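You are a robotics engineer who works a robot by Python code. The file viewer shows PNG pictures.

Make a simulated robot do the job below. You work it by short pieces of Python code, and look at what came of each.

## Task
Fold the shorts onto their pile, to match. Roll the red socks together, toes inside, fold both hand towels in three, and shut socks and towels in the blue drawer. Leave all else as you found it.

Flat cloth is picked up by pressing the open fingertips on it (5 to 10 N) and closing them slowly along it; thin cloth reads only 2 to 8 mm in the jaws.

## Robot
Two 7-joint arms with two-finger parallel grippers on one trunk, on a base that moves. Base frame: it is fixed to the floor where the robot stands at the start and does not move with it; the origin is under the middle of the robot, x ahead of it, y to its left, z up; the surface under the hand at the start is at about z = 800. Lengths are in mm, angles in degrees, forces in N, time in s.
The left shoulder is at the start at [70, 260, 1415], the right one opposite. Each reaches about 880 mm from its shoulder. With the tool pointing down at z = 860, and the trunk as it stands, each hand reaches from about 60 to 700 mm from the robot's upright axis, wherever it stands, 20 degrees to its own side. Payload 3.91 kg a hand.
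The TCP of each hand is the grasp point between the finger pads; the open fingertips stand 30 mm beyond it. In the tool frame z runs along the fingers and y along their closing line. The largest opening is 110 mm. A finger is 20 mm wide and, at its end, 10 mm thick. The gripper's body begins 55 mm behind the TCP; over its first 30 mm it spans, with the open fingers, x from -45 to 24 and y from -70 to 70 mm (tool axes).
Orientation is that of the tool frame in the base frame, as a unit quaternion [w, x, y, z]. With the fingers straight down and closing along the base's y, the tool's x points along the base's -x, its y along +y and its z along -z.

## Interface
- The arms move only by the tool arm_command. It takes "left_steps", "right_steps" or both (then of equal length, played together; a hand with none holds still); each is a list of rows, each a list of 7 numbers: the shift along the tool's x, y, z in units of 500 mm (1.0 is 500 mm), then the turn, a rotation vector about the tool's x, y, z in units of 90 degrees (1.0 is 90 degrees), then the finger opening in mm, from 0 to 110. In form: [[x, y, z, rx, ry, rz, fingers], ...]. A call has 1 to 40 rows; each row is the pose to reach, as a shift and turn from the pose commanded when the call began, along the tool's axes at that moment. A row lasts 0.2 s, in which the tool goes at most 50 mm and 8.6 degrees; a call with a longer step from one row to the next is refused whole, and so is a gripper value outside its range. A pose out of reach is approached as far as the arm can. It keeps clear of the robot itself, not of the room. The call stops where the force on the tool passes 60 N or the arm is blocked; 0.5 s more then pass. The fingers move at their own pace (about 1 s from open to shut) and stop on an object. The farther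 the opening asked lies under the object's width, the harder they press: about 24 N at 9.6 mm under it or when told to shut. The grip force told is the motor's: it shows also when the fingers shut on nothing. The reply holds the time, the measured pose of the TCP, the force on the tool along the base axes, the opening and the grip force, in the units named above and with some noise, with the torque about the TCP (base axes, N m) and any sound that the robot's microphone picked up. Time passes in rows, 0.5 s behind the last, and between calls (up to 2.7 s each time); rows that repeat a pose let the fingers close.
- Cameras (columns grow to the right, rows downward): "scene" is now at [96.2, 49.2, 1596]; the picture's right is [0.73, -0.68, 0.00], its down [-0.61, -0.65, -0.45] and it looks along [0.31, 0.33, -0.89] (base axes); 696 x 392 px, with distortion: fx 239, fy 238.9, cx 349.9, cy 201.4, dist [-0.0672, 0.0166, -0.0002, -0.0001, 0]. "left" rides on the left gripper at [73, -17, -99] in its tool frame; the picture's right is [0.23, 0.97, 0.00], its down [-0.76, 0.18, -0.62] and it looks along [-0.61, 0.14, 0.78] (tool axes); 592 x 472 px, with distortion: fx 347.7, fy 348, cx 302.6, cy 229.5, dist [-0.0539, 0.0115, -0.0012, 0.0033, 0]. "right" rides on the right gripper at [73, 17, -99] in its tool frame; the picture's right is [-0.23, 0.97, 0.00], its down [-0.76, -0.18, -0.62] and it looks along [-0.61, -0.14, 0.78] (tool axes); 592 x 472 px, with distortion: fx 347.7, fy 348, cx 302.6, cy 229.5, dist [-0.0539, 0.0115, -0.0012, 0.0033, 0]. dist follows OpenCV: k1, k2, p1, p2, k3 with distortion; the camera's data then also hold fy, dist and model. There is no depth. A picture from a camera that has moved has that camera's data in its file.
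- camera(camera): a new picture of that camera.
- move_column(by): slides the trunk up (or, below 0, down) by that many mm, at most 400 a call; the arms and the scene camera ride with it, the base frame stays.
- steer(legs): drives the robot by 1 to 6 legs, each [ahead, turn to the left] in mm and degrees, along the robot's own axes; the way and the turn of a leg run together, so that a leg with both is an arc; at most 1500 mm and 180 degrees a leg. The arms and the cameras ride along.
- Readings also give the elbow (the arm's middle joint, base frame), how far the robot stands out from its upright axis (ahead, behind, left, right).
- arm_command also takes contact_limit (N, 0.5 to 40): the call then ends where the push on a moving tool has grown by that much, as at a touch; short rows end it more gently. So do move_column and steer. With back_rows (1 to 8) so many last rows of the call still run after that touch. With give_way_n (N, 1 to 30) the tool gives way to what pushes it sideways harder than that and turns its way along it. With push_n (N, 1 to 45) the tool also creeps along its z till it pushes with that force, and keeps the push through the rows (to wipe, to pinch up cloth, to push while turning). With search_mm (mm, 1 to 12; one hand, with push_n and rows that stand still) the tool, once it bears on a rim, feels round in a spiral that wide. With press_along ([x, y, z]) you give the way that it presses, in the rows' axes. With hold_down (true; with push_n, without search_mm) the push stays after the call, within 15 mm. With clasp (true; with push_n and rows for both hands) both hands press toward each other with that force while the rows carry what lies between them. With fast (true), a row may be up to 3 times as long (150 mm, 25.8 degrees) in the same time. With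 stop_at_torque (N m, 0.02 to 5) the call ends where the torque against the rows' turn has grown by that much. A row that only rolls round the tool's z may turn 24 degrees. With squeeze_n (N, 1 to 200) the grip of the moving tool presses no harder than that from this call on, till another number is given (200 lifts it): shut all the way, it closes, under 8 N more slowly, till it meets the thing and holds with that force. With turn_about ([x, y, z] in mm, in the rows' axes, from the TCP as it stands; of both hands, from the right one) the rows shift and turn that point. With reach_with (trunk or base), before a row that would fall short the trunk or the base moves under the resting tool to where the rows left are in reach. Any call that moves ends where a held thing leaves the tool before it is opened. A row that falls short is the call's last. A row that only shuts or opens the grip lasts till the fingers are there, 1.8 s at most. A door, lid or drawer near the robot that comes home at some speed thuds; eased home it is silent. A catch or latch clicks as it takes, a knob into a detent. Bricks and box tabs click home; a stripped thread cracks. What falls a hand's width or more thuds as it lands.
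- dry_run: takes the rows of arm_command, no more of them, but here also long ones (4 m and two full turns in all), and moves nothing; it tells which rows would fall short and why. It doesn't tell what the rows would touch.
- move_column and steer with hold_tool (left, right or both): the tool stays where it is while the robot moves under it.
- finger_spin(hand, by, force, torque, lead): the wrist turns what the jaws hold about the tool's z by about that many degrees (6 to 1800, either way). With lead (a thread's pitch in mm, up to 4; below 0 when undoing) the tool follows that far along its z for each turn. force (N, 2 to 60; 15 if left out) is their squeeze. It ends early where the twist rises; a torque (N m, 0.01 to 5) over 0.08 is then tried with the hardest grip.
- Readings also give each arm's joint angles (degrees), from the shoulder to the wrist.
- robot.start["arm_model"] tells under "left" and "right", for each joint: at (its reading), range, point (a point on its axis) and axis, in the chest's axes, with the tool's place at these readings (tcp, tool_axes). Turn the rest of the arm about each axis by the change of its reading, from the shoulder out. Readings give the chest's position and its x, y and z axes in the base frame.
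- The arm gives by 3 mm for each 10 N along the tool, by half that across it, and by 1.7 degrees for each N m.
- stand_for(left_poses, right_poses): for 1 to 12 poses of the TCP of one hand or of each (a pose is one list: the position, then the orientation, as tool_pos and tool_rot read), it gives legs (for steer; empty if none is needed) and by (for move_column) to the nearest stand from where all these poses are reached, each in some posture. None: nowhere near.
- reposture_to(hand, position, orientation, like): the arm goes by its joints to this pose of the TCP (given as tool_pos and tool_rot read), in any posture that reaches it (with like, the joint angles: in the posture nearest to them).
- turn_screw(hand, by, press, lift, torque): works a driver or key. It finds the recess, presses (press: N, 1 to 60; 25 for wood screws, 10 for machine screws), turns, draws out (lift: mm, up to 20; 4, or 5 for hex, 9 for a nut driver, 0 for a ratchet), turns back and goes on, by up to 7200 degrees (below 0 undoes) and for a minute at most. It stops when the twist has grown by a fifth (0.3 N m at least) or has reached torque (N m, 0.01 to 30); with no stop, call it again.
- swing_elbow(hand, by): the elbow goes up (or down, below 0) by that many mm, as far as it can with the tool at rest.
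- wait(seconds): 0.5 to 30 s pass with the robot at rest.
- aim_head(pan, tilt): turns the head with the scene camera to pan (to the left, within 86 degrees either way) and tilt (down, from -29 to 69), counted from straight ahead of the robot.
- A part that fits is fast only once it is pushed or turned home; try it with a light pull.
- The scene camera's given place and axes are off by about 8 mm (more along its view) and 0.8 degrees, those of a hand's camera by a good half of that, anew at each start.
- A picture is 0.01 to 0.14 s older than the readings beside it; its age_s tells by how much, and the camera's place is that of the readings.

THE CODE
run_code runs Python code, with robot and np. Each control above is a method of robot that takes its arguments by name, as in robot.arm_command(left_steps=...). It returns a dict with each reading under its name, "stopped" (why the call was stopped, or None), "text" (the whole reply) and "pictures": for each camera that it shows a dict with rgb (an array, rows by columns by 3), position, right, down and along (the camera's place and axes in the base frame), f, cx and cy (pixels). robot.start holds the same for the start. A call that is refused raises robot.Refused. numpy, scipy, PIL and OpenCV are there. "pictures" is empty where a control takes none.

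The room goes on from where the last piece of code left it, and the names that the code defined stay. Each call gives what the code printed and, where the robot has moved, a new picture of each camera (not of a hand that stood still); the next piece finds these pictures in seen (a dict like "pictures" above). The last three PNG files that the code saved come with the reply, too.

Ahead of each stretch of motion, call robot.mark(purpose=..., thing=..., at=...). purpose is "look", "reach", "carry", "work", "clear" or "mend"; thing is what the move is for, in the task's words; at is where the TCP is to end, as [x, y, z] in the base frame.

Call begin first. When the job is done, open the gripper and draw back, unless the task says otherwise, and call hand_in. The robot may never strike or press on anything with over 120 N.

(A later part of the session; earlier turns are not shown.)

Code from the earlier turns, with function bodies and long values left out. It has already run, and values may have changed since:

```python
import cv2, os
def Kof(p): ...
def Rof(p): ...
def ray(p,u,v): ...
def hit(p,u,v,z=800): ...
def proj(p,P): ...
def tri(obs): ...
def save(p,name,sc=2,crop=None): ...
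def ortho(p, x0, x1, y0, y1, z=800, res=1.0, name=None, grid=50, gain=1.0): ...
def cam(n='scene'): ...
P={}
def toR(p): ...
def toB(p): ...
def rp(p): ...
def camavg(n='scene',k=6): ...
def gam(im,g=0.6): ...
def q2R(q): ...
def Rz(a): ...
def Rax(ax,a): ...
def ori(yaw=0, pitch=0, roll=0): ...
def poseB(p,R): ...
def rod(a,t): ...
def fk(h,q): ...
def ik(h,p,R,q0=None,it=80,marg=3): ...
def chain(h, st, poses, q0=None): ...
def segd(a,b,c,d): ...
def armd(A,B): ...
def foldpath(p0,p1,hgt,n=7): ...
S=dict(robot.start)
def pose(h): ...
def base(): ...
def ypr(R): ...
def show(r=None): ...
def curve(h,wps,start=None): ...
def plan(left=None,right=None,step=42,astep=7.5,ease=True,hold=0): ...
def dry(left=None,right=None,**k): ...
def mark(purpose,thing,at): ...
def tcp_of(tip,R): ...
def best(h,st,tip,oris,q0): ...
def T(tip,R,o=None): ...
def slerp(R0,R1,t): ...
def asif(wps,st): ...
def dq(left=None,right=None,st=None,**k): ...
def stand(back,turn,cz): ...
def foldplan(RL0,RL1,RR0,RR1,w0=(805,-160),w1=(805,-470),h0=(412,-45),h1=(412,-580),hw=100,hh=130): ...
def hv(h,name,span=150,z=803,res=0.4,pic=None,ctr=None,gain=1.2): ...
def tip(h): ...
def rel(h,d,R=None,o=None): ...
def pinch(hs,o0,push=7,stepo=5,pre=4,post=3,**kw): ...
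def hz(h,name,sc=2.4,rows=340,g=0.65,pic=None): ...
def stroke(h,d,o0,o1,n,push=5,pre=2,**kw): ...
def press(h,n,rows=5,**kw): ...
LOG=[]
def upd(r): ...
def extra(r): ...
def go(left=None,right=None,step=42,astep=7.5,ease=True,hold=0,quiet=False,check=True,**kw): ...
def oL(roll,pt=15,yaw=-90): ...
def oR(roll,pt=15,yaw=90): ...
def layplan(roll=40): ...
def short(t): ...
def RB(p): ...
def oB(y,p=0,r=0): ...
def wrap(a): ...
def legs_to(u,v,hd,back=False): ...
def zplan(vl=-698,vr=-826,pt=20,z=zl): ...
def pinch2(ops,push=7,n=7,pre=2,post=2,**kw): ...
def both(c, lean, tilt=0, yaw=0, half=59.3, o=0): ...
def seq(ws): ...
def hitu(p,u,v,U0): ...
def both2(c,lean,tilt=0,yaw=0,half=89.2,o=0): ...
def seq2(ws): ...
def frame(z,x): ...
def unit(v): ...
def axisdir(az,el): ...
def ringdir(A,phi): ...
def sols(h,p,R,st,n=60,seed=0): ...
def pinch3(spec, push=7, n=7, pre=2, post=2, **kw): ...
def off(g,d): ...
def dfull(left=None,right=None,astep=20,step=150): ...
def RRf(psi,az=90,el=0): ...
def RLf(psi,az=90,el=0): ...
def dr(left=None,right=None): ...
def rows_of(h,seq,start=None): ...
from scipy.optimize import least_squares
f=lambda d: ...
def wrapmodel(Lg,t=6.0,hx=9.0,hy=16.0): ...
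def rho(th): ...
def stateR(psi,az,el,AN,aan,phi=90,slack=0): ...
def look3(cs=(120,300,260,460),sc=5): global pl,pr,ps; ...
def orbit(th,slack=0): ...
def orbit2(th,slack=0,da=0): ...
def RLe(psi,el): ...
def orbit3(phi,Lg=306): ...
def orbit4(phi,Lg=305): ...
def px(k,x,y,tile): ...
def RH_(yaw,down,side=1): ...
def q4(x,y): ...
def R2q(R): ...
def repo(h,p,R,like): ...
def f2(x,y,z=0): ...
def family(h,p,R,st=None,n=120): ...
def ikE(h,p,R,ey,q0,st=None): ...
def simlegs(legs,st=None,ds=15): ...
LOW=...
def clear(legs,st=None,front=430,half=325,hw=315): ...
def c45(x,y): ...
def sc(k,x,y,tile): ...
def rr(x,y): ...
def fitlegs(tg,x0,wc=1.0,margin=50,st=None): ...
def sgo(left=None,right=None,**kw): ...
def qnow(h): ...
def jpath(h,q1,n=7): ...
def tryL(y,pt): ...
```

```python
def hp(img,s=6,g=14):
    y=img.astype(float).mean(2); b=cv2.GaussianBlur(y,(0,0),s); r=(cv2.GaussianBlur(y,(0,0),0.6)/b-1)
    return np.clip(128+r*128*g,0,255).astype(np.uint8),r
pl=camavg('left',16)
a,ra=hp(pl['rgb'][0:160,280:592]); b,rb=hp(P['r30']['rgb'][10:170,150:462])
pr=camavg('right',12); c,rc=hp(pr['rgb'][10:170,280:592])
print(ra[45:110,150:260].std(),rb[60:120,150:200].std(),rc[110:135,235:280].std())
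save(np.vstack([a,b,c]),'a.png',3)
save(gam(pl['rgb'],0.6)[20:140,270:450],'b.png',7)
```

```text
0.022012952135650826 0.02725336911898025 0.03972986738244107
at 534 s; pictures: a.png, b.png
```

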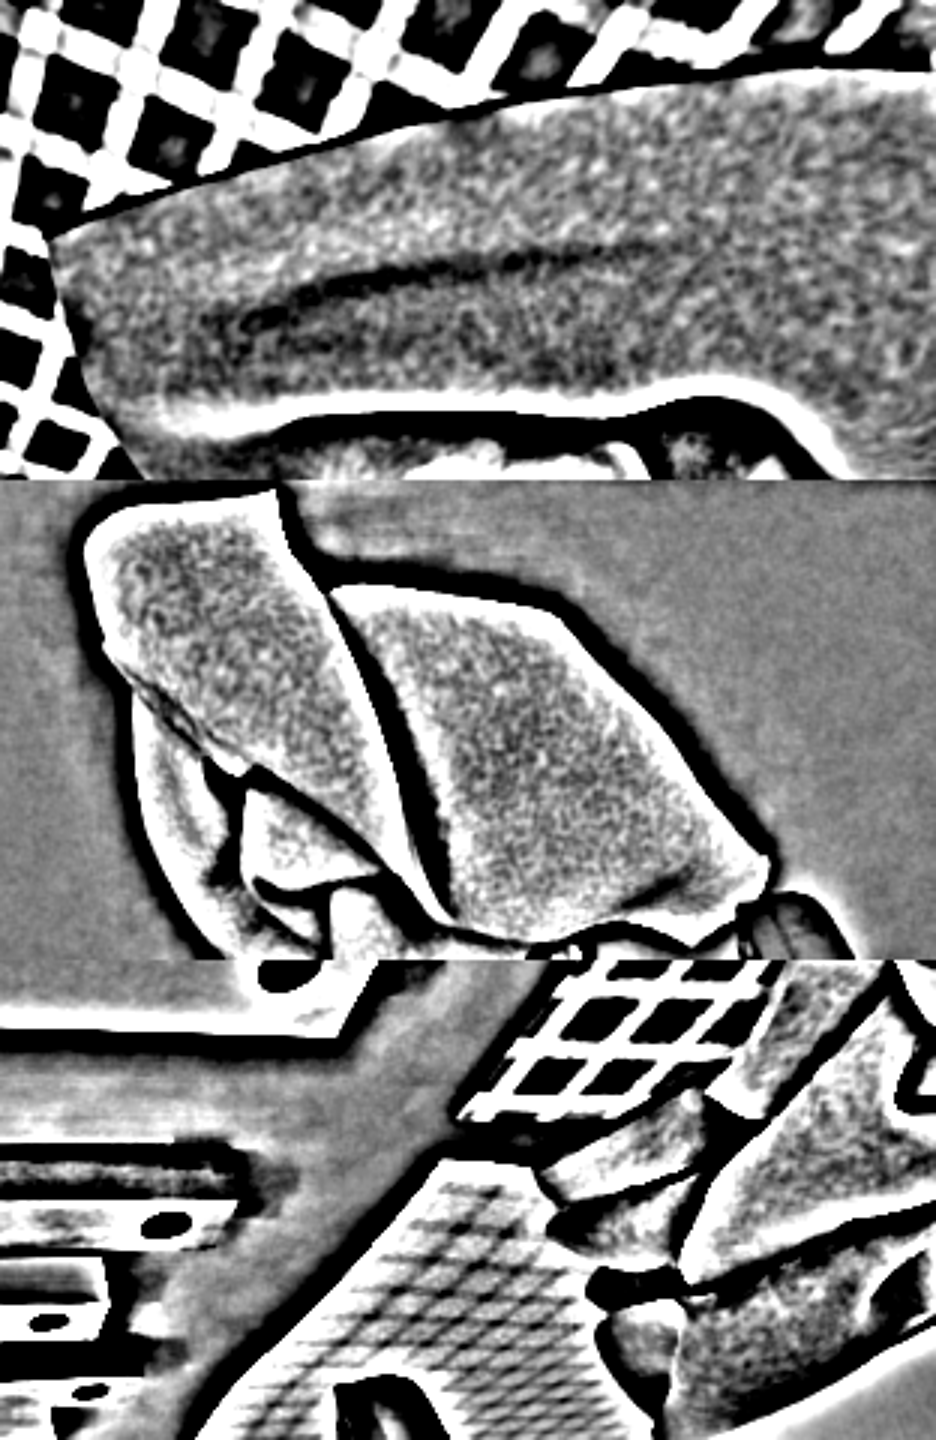

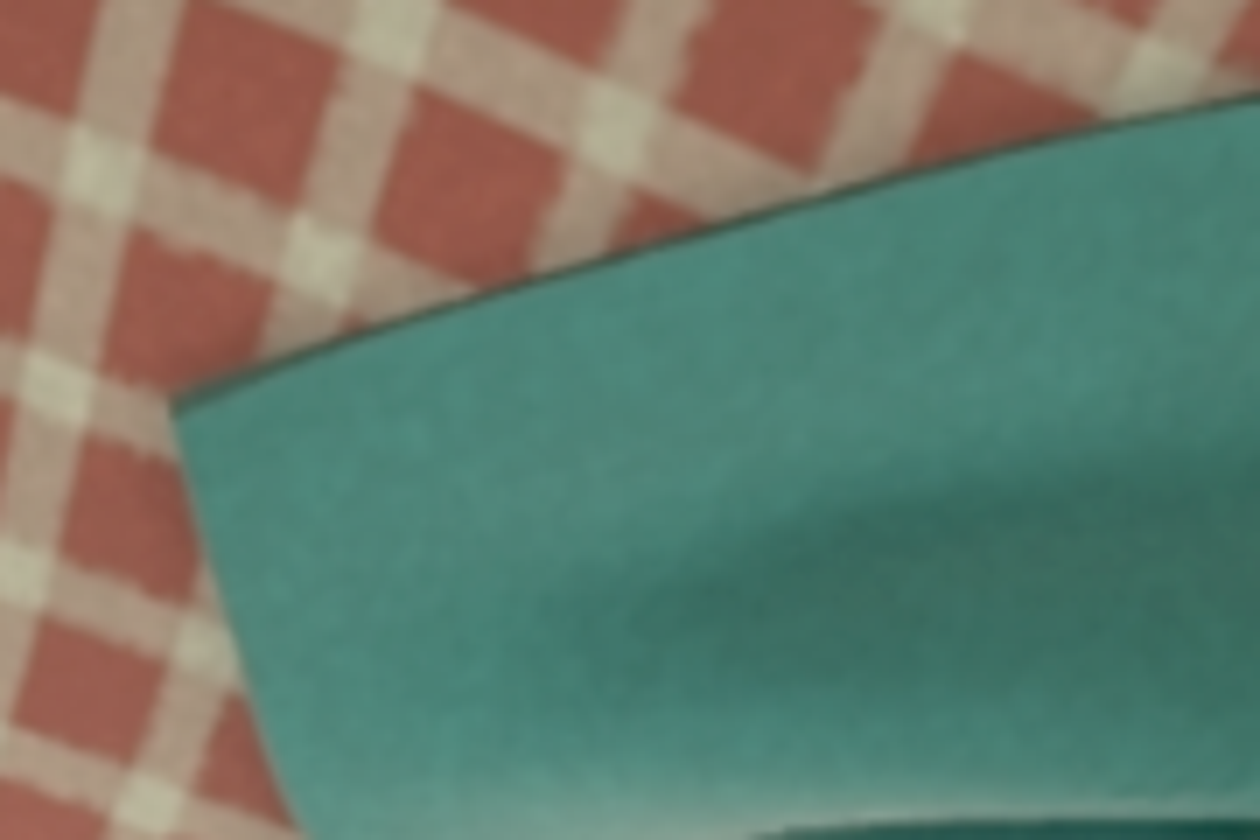

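```python
X,e=tri([(rp(pl),296,77),(rp(P['s31']),400,283.2)]); print(X,e)
R=oL(3,12,-92)
mark('reach','hand towels',tcp_of([372,1334,833],R))
sgo([T([372,1335,850],R,52)],quiet=True)
P['l34']=camavg('left',3)
r=go([rel('left',[0,0,-26])],step=8,ease=False,contact_limit=2.5)
print(tip('left'))
save(gam(P['l34']['rgb'],0.55)[0:330,40:592],'a.png',2)
P['l35']=camavg('left',3); save(gam(P['l35']['rgb'],0.55)[0:330,40:592],'b.png',2)
```

```text
[ 358.4 1323.8  807.4] [1.3202121162020308, 1.3202121162019624]
left [ 371.5 1340.7  853.5] ypr [-92.9  12.    2.9] open 51.1 grip 0.2 F [0.1 0.7 2.8] elb [ 204. 1557. 1186.] q [ 53.  16. -88.  76. -61. -23.  28.]
right [ 420.3 1036.4  980.7] ypr [21.1 39.8 -1.2] open 64.5 grip 0.2 F [ 1.5  0.  -0.4] elb [  26.  939. 1041.] q [-15.  -9.  -9. 129.  40. -70. -42.]
base (np.float64(-40.2), np.float64(1124.9), 18.6, 1409.0) t 536.7
left joints allow a turn about the tool's z of: [230.0, -170.0]
[ 372.7 1334.4  824.2]
at 537 s; pictures: scene, left, a.png, b.png
```

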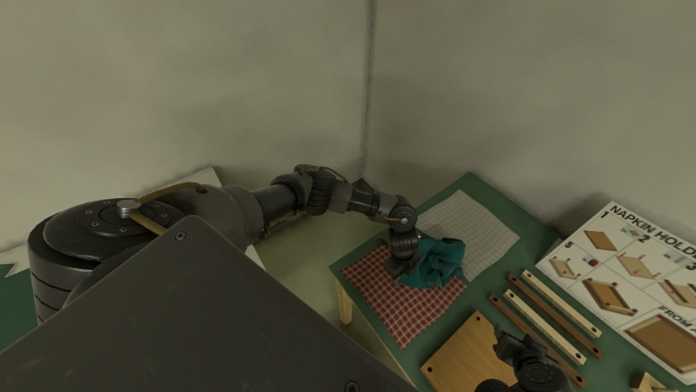

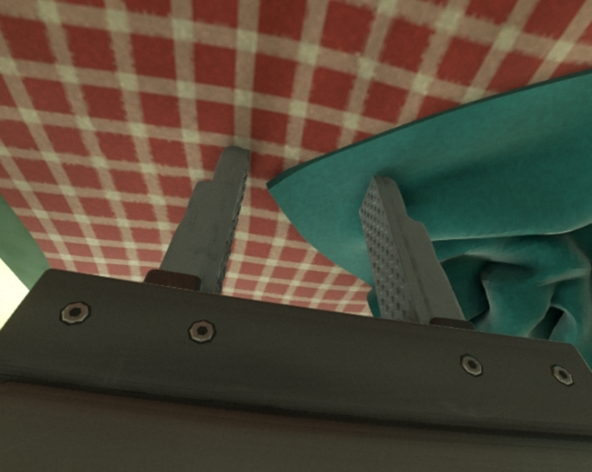

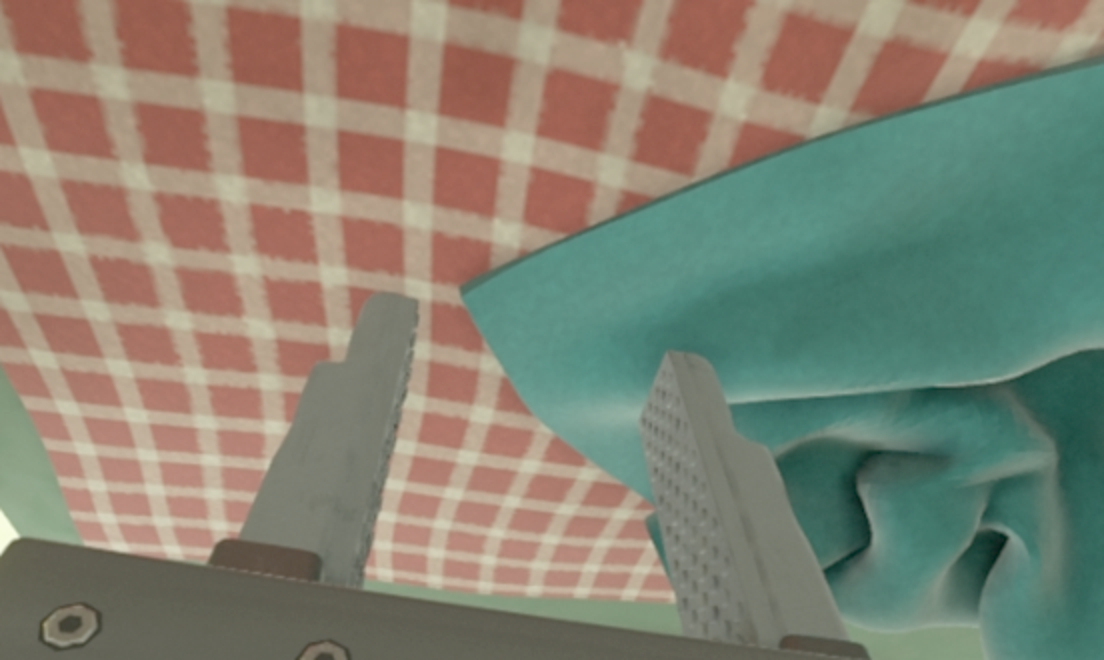

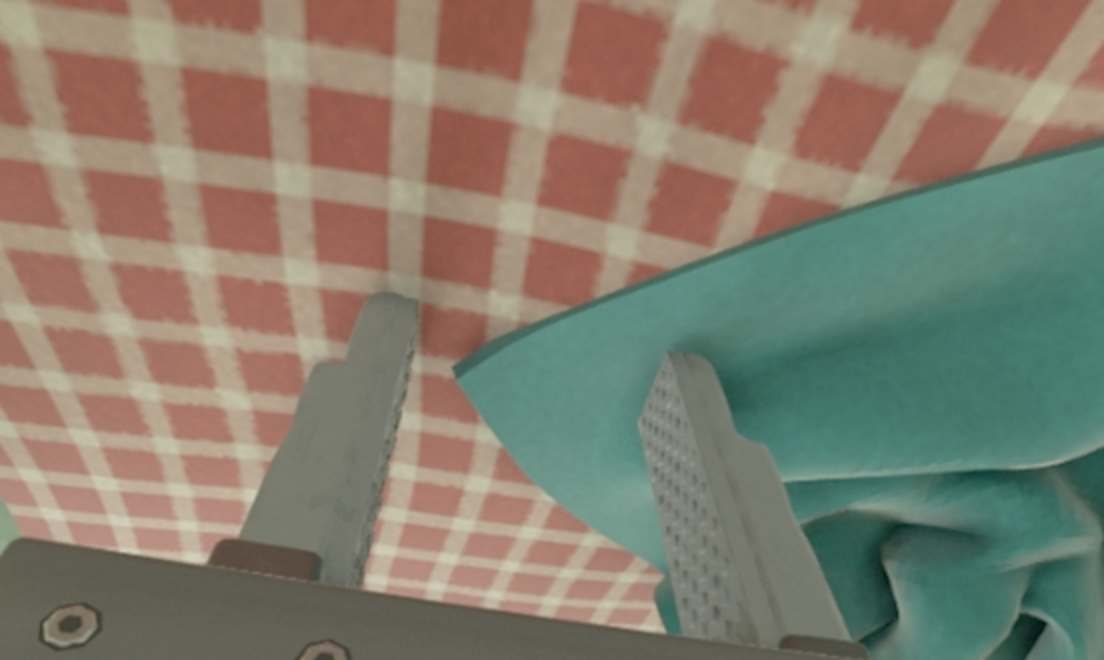

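```python
p0,R0=pose('left'); y=R0[:,1]; print(y)
mark('reach','hand towels',p0+y*23)
seq_=[(p0+y*23*f,R0,51*(1-f)) for f in np.linspace(0,1,8)[1:]]+[(p0+y*23,R0,0)]
r=upd(robot.arm_command(left_steps=rows_of('left',seq_))); S['left_cmd_open']=0; show(r)
P['l36']=camavg('left',3); save(gam(P['l36']['rgb'],0.55)[0:330,40:592],'b.png',2)
```

```text
[ 1. -0.  0.]
left [ 394.2 1339.8  855.2] ypr [-93.   12.1   3.2] open 2.8 grip 20.0 F [-0.9 -0.1  3.1] elb [ 217. 1544. 1192.] q [ 54.  14. -88.  70. -61. -20.  25.]
right [ 420.2 1036.2  980.7] ypr [21.1 39.8 -1.2] open 64.5 grip 0.0 F [ 1.5  0.  -0.5] elb [  26.  939. 1041.] q [-15.  -9.  -9. 129.  40. -70. -42.]
base (np.float64(-40.2), np.float64(1124.9), 18.6, 1409.0) t 538.6
left joints allow a turn about the tool's z of: [230.0, -210.0]
at 539 s; pictures: scene, left, b.png
```

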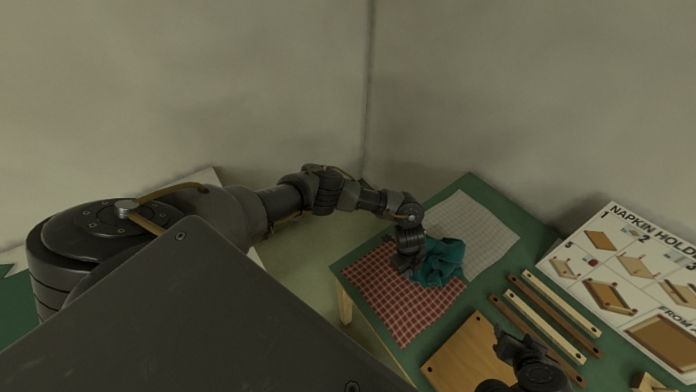

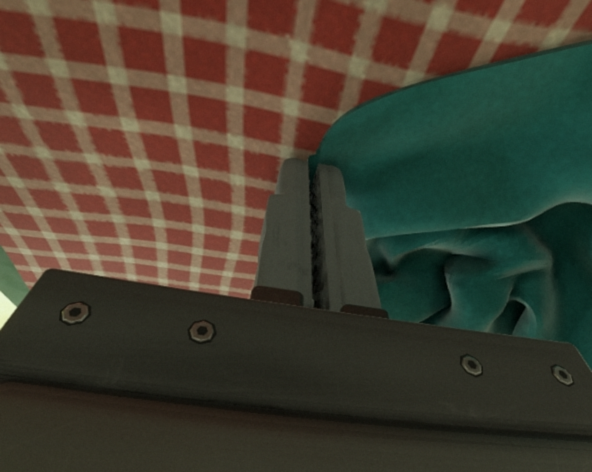

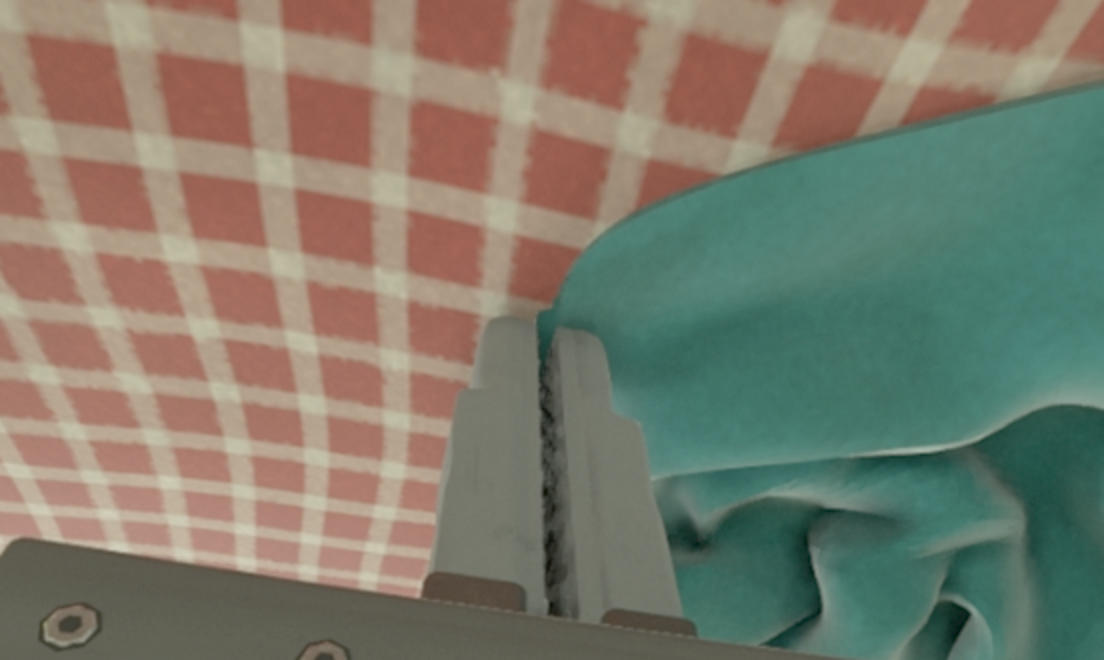

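```python
mark('carry','hand towels',[480,1335,1180])
sgo([([405,1338,910],ori(-92,16),0),([445,1335,1030],ori(-88,38),0),([470,1335,1120],ori(-84,52),0)],step=32)
look3((170,330,340,520),6)
```

```text
left [ 470.3 1334.7 1120. ] ypr [-84.2  51.9   0. ] open 2.8 grip 19.9 F [-0.5  0.2  0.1] elb [ 221. 1611. 1266.] q [ 64.  23. -61.  77. -72.  15.  35.]
right [ 420.4 1036.4  980.7] ypr [21.1 39.8 -1.2] open 64.5 grip 0.0 F [ 1.4 -0.  -0.5] elb [  26.  939. 1041.] q [-15.  -9.  -9. 129.  40. -70. -42.]
base (np.float64(-40.2), np.float64(1124.9), 18.6, 1409.0) t 541.1
left joints allow a turn about the tool's z of: [250.0, -140.0]
at 543 s; pictures: scene, left, a.png, b.png, c.png
```

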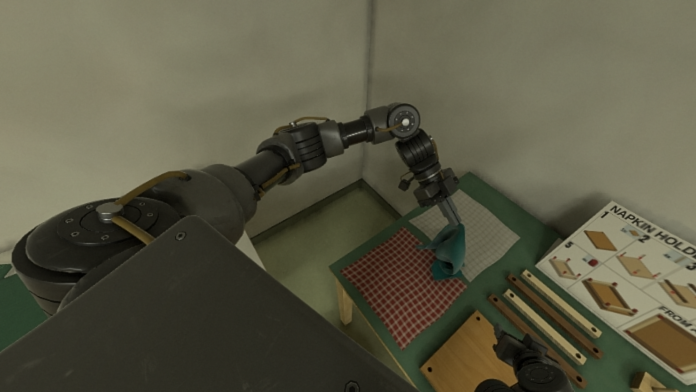

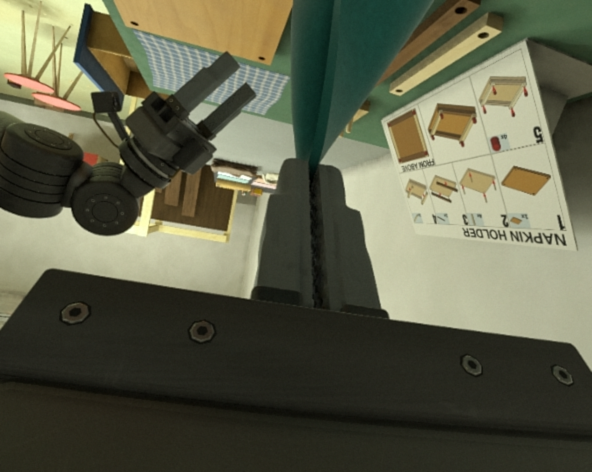

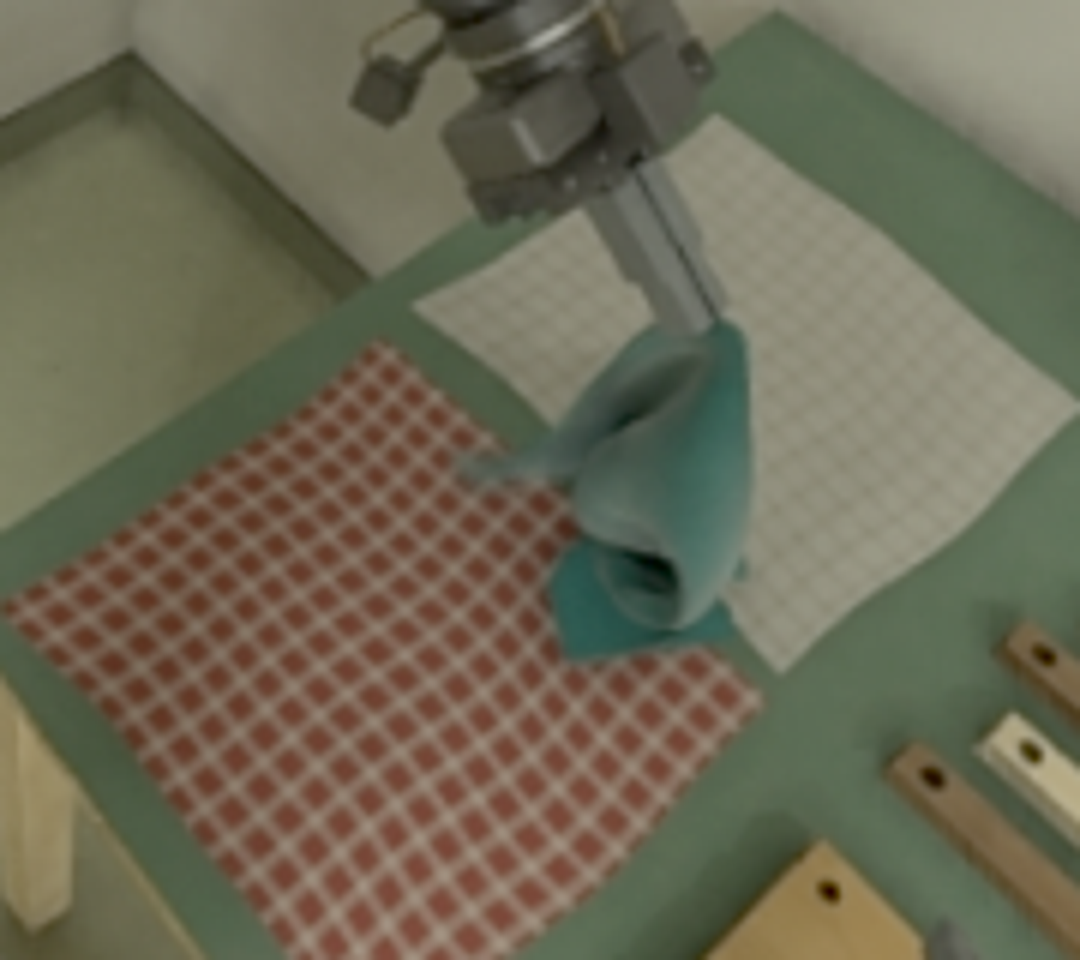

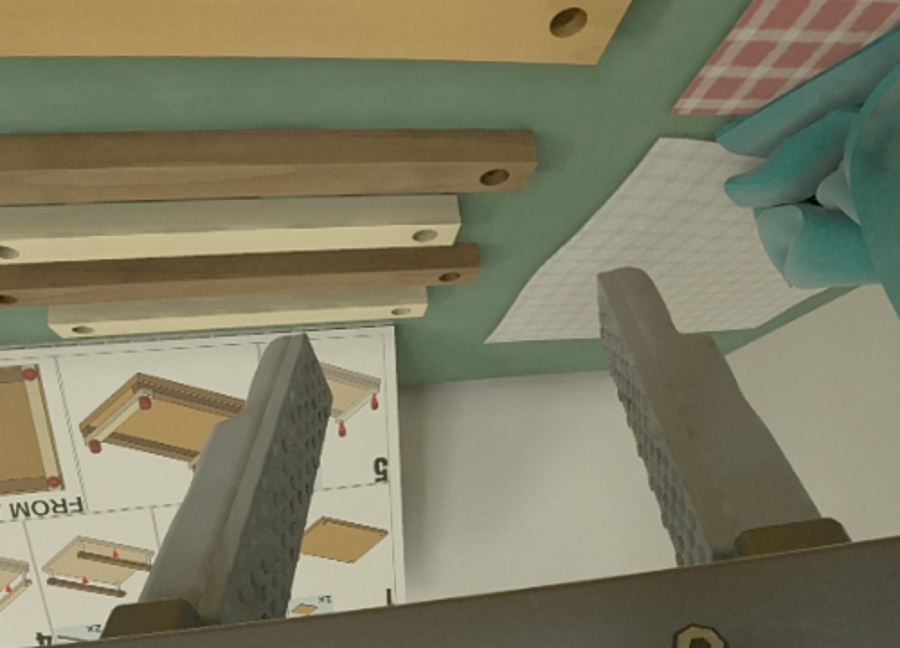

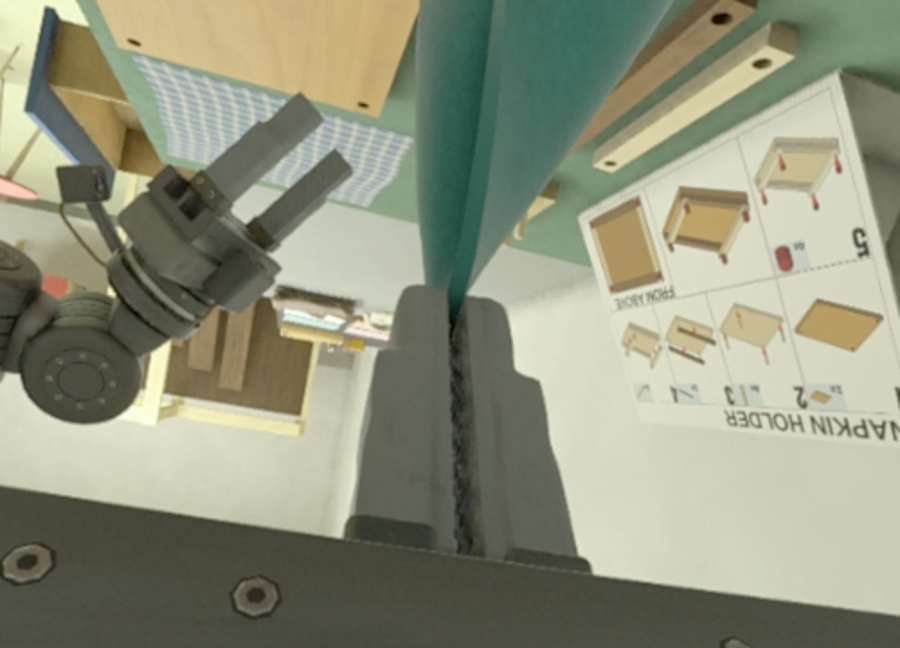

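```python
mark('carry','hand towels',[495,1325,1430])
sgo([([490,1328,1260],ori(-80,64),0),([495,1325,1430],ori(-72,74),0)],step=36)
look3((130,330,340,560),5)
```

```text
left [ 494.9 1324.2 1429.6] ypr [-71.2  73.9  -0.5] open 2.8 grip 19.9 F [-0.1  0.1 -0.1] elb [ 238. 1627. 1352.] q [ 77.  23. -38.  90. -69.  19.  71.]
right [ 420.5 1036.3  980.5] ypr [21.1 39.8 -1.2] open 64.5 grip 0.0 F [ 1.5 -0.3 -0.2] elb [  26.  939. 1041.] q [-15.  -9.  -9. 129.  40. -70. -42.]
base (np.float64(-40.2), np.float64(1124.9), 18.6, 1408.6) t 545.3
left joints allow a turn about the tool's z of: [260.0, -100.0]
at 548 s; pictures: scene, left, a.png, b.png, c.png
```

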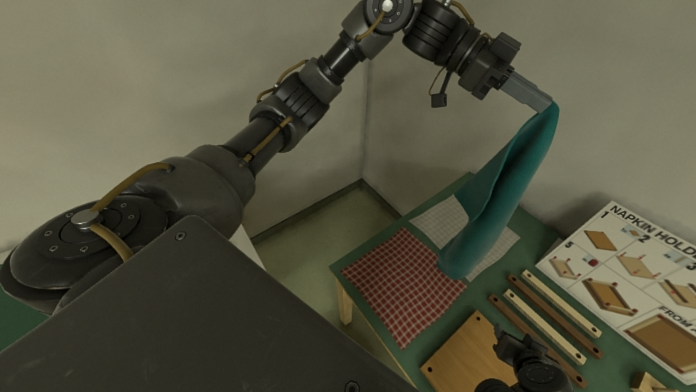

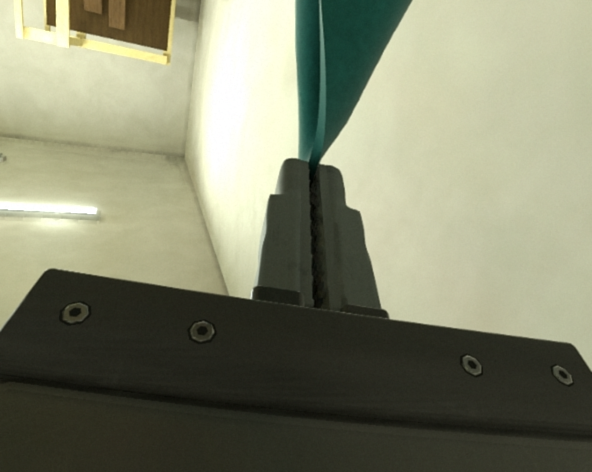

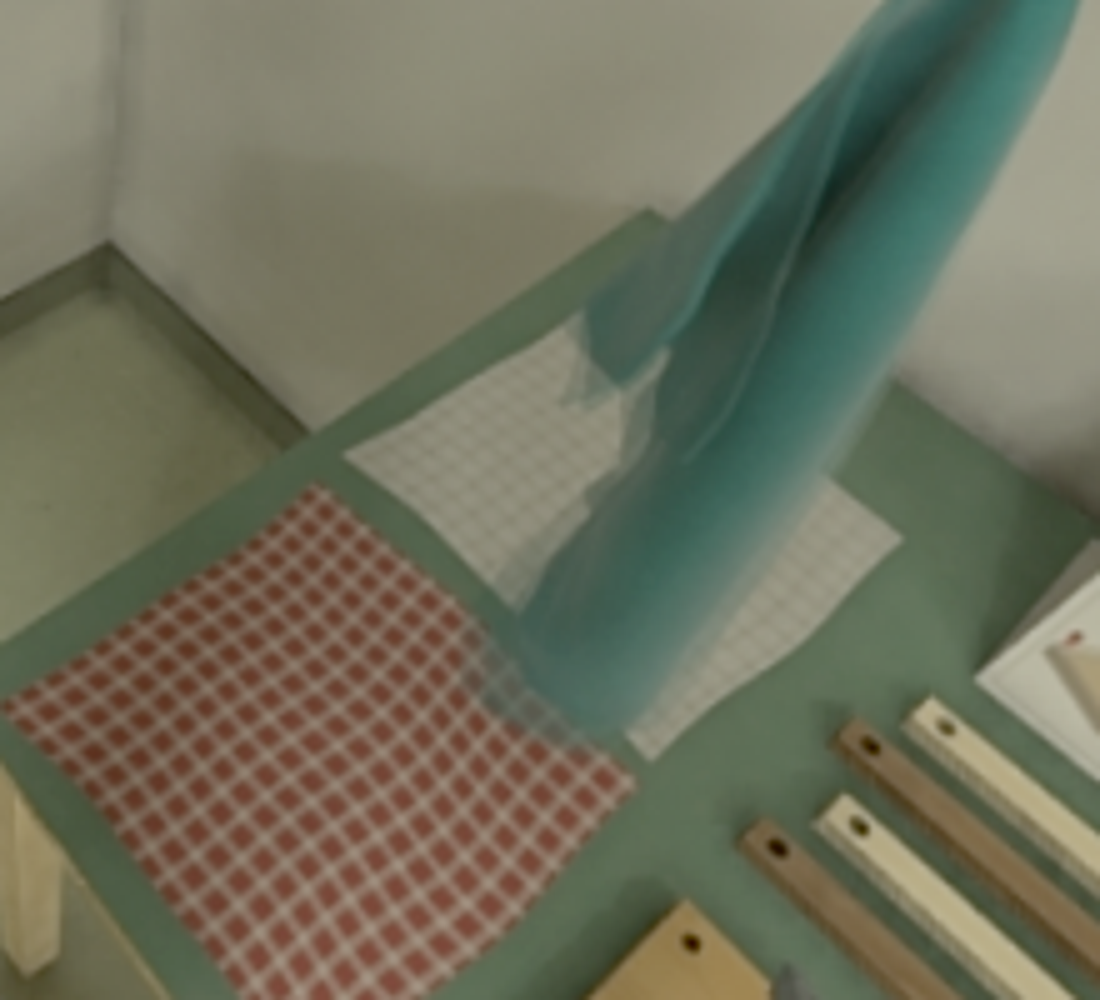

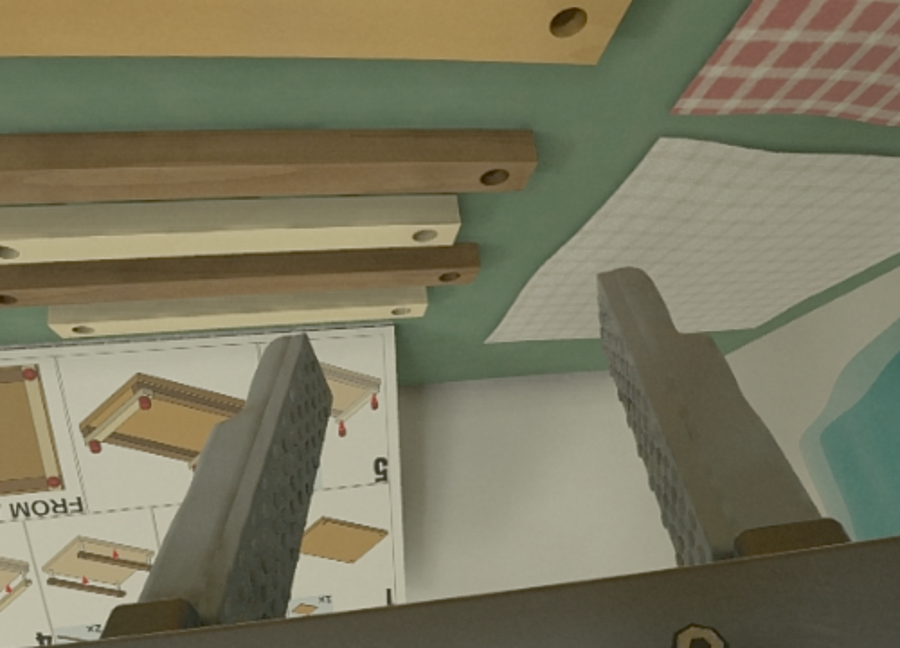

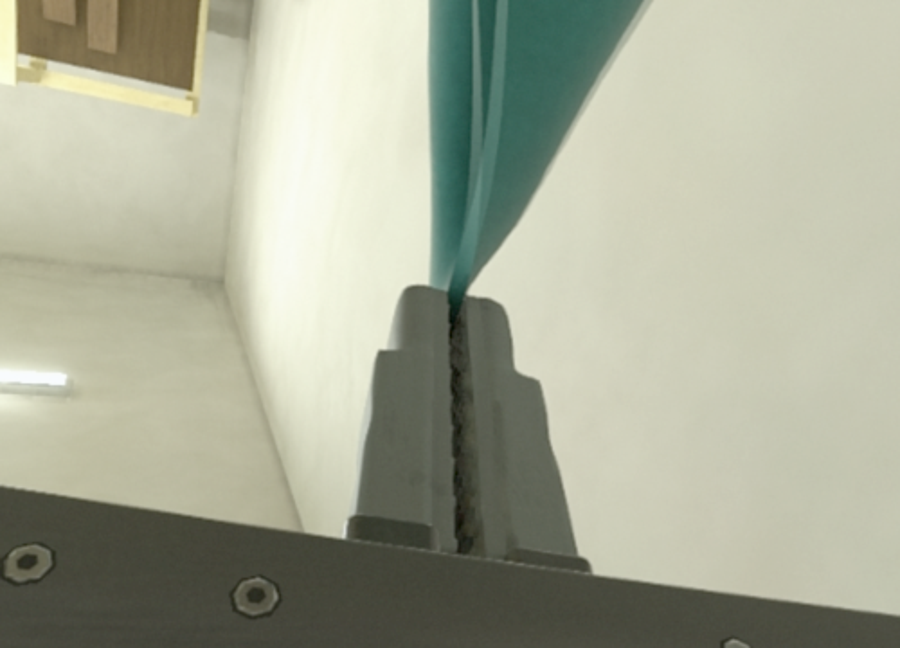

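```python
for legs in ([[0,-140],[900,35],[560,45],[330,41.4],[200,0]],):
    print(clear(legs))
def fit2(tg,x0,margin=25,last=260):
    def mk(x): return [[0,float(x[0])]]+[[float(x[i]),float(x[i+1])] for i in range(1,len(x),2)]+[[last,0]]
    def f(x):
        L=mk(x); tr=simlegs(L,None,ds=40); e=tr[-1]; res=[e[0]-tg[0],e[1]-tg[1],10*wrap(e[2]-tg[2])]
        for k,(a,b,r_) in LOW.items():
            d=(np.hypot(tr[:,0]-a,tr[:,1]-b)-280-r_).min(); res.append(max(0,(margin if k=='drawerR' else 60)-d))
        return np.r_[res,0.01*(x-x0)*np.r_[8,np.tile([0.3,8],(len(x)-1)//2)]]
    s=least_squares(f,np.array(x0,float),diff_step=1e-3); return [[float(round(a)),float(round(b,1))] for a,b in mk(s.x)]
legs=fit2((70,-440,0),[-145,1300,40,520,86],margin=5,last=120); print(legs,clear(legs))
print(simlegs(legs)[::20].round())
```

```text
({'foot1': 1230, 'foot3': 1520, 'seat': 1173, 'footB': 1038, 'footB2': 891, 'box': 3484, 'batt': 3218, 'bench': 2894, 'blackleg': 440, 'blackleg2': 1516, 'drawerR': -258, 'drawerL': -88, 'handle': -165, 'greenleg': 167, 'wstool': 1510, 'greenleg2': 116, 'wstool2': 914, 'post1': 1706, 'post2': 1828, 'post3': 2684}, array([ 489., -339.,   -0.]))
[[0.0, -147.7], [1273.0, 40.4], [611.0, 88.7], [120.0, 0.0]] ({'foot1': 992, 'foot3': 1259, 'seat': 914, 'footB': 772, 'footB2': 603, 'box': 3240, 'batt': 2952, 'bench': 2603, 'blackleg': 418, 'blackleg2': 1446, 'drawerR': 10, 'drawerL': 59, 'handle': 60, 'greenleg': 275, 'wstool': 1209, 'greenleg2': 116, 'wstool2': 741, 'post1': 1543, 'post2': 1621, 'post3': 2507}, array([  71., -440.,   -0.]))
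[[ -40. 1125.   19.]
 [ -40. 1125.  -12.]
 [ -40. 1125.  -42.]
 [ -40. 1125.  -72.]
 [ -40. 1125. -102.]
 [ -59. 1101. -128.]
 [-225.  848. -119.]
 [-347.  571. -109.]
 [-421.  277.  -99.]
 [-444.  -24.  -90.]
 [-397. -233.  -62.]
 [-256. -382.  -32.]
 [ -60. -440.   -2.]]
at 548 s; pictures: none, as the robot has not moved
```

```python
mark('carry','hand towels',[640,-420,1430])
r=upd(robot.steer(legs=legs)); show(r)
r=upd(robot.aim_head(pan=0,tilt=45))
P['s37']=cam('scene'); save(gam(P['s37']['rgb'],0.7),'a.png',2.4)
```

```text
left [ 607.5 -433.5 1430. ] ypr [-91.6  73.9   0.1] open 2.7 grip 19.5 F [-0.5  0.3 -0.2] elb [ 469.  -61. 1352.] q [ 77.  23. -38.  90. -69.  19.  71.]
right [ 439.6 -678.6  981.5] ypr [ 1.1 39.9 -0.9] open 64.5 grip 0.1 F [ 1.5 -0.8 -0.2] elb [  36. -655. 1040.] q [-15.  -6. -12. 129.  41. -70. -39.]
base (np.float64(40.8), np.float64(-438.9), -1.2, 1409.8) t 567.2
cut short: leg 2, 3
at 569 s; pictures: scene, right, left, a.png
```

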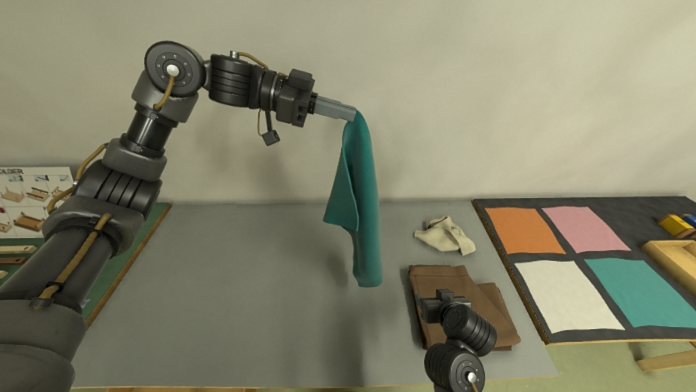

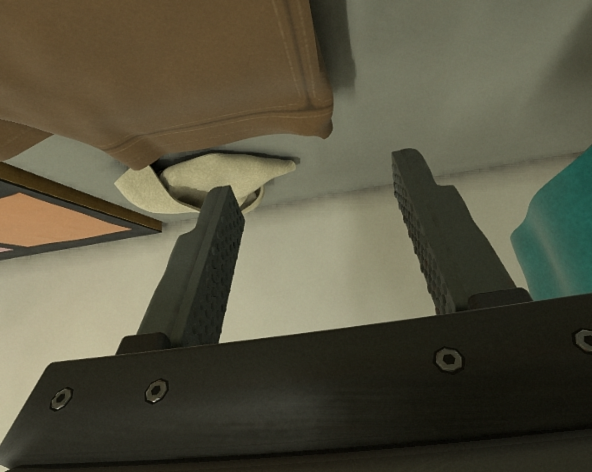

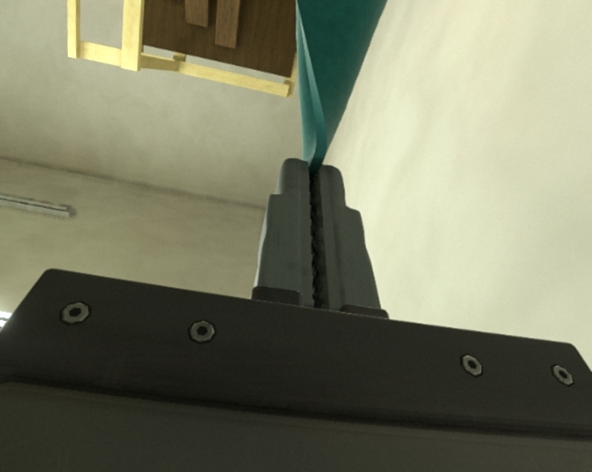

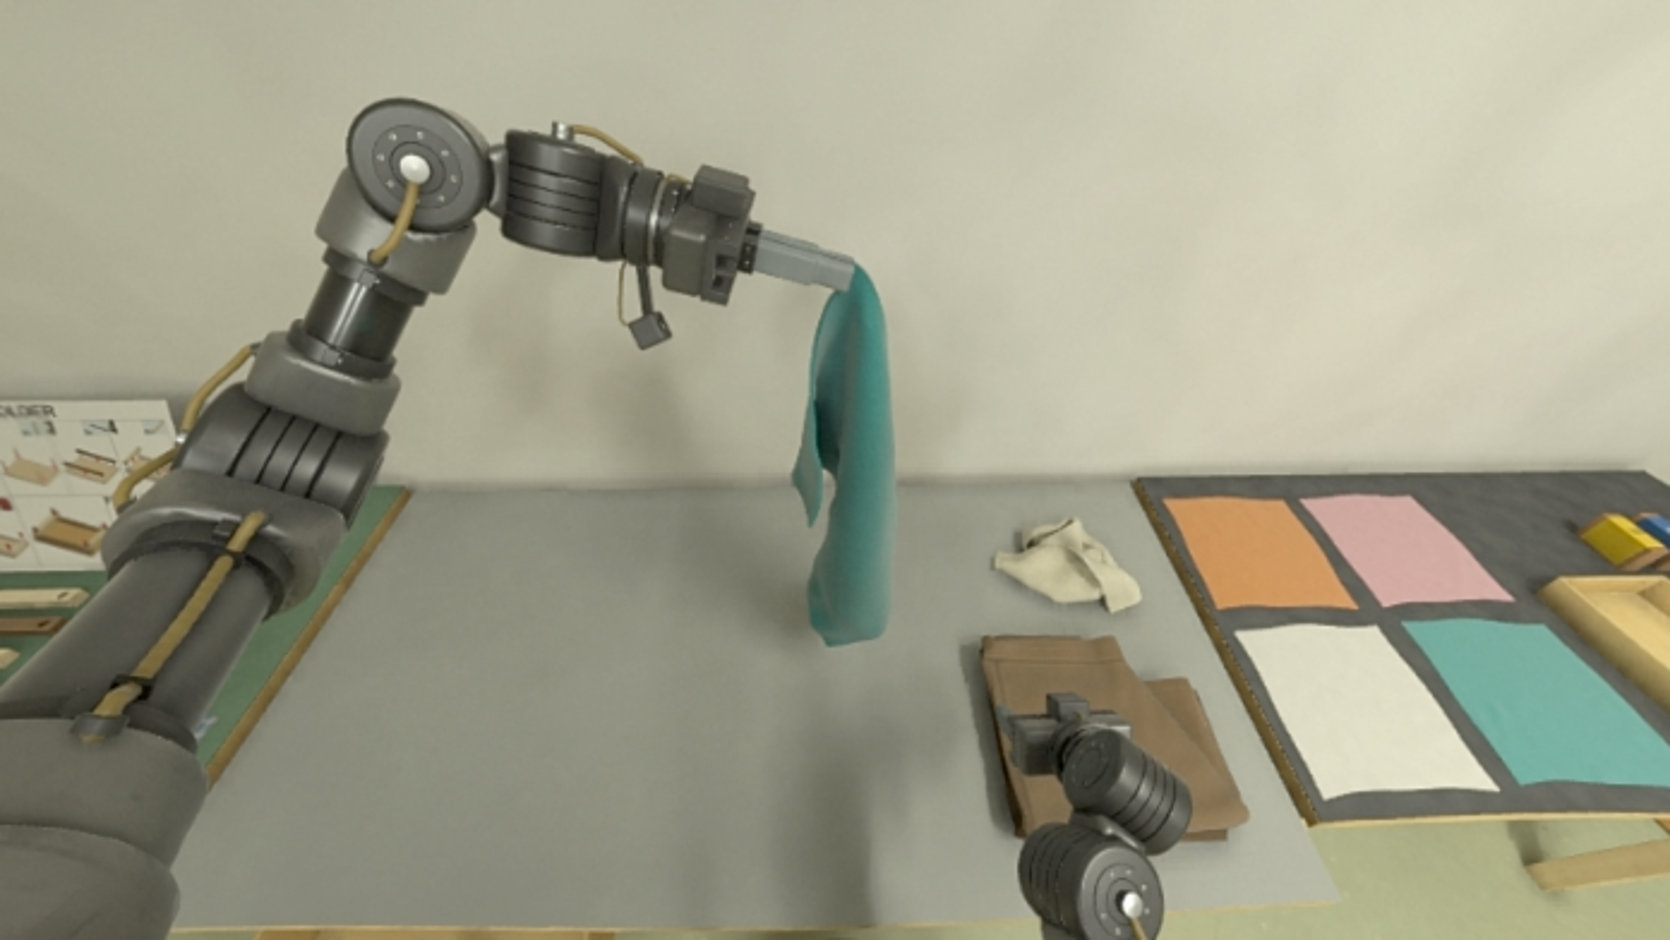

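```python
ims=[]
for k in range(6):
    p=cam('scene'); ims.append(gam(p['rgb'],0.6)[95:300,305:400])
P['s38']=p
save(np.hstack(ims),'a.png',3)
save(ims[-1],'b.png',6)
```

```text
at 575 s; pictures: a.png, b.png
```

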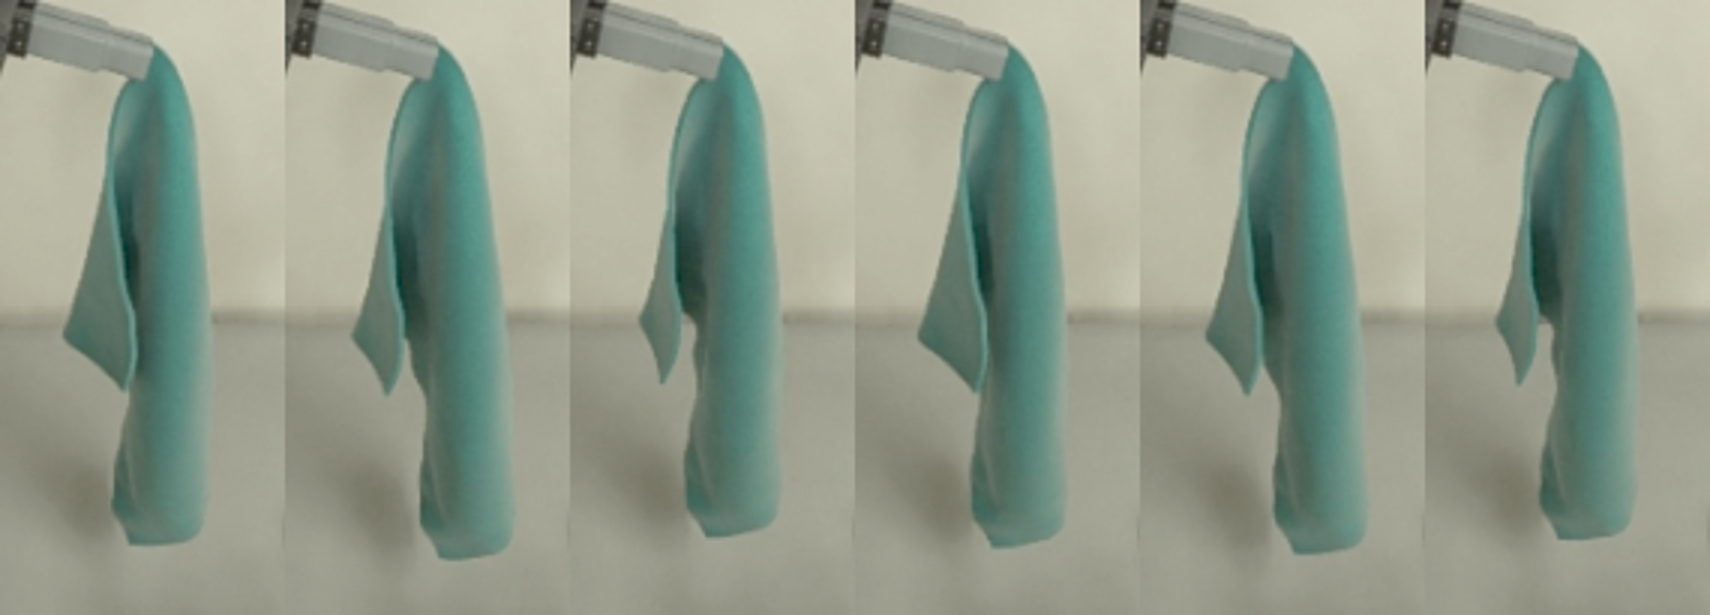

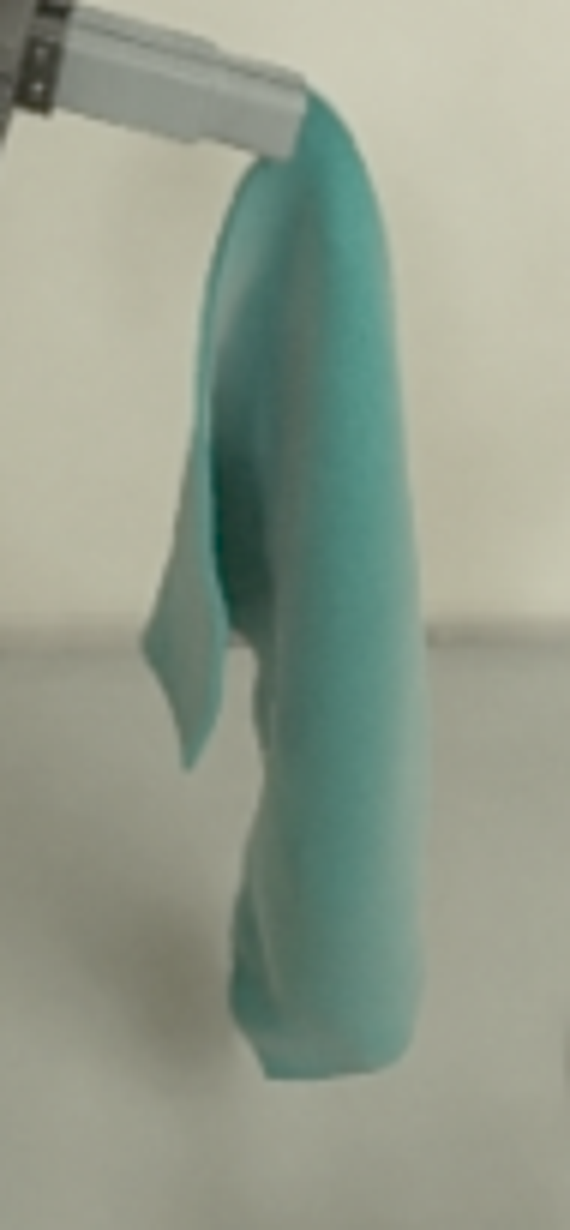

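```python
def tealmask(im):
    f=im.astype(float); return (f[...,1]>f[...,0]*1.22+2)&(f[...,2]>f[...,0]*1.15)
ims=[];pts=[]
for k in range(14):
    p=cam('scene'); m=tealmask(p['rgb'])[200:232,320:342]; ys,xs=np.nonzero(m); j=ys.argmax(); pts.append((xs[ys==ys[j]].mean()+320,ys[j]+200))
    if k>7: ims.append(gam(p['rgb'],0.6)[95:300,305:400])
print(np.array(pts).T); save(np.hstack(ims),'a.png',3); P['s38']=p
ps=rp(p); print(ps['position'], tip('left'))
for U in(540,560,580,600): X=hitu(ps,337,223,U); print(X.round(),np.linalg.norm(X-tip('left')).round())
Rg=ori(28,88); C=hitu(ps,337,223,570)
w=[([450,-640,1040],ori(15,62),64),(C-110*Rg[:,2]+[0,0,10],Rg,64)]
print(dq(None,w)); print(dq(None,w+[(C+[0,0,10],Rg,64)]))
```

```text
[[341.  340.  337.5 340.  341.  340.5 338.  339.5 341.  340.  339.  339.5 339.5 339.5]
 [221.  224.  222.  223.  220.  224.  223.  223.  224.  224.  223.  223.  223.  223. ]]
[ 178.4 -446.2 1615.8] [ 608.6 -462.4 1420.9]
[ 540. -424. 1182.] 251.0
[ 560. -423. 1158.] 270.0
[ 580. -422. 1134.] 291.0
[ 600. -421. 1110.] 314.0
OK /10
OK /13
at 582 s; pictures: scene, a.png
```

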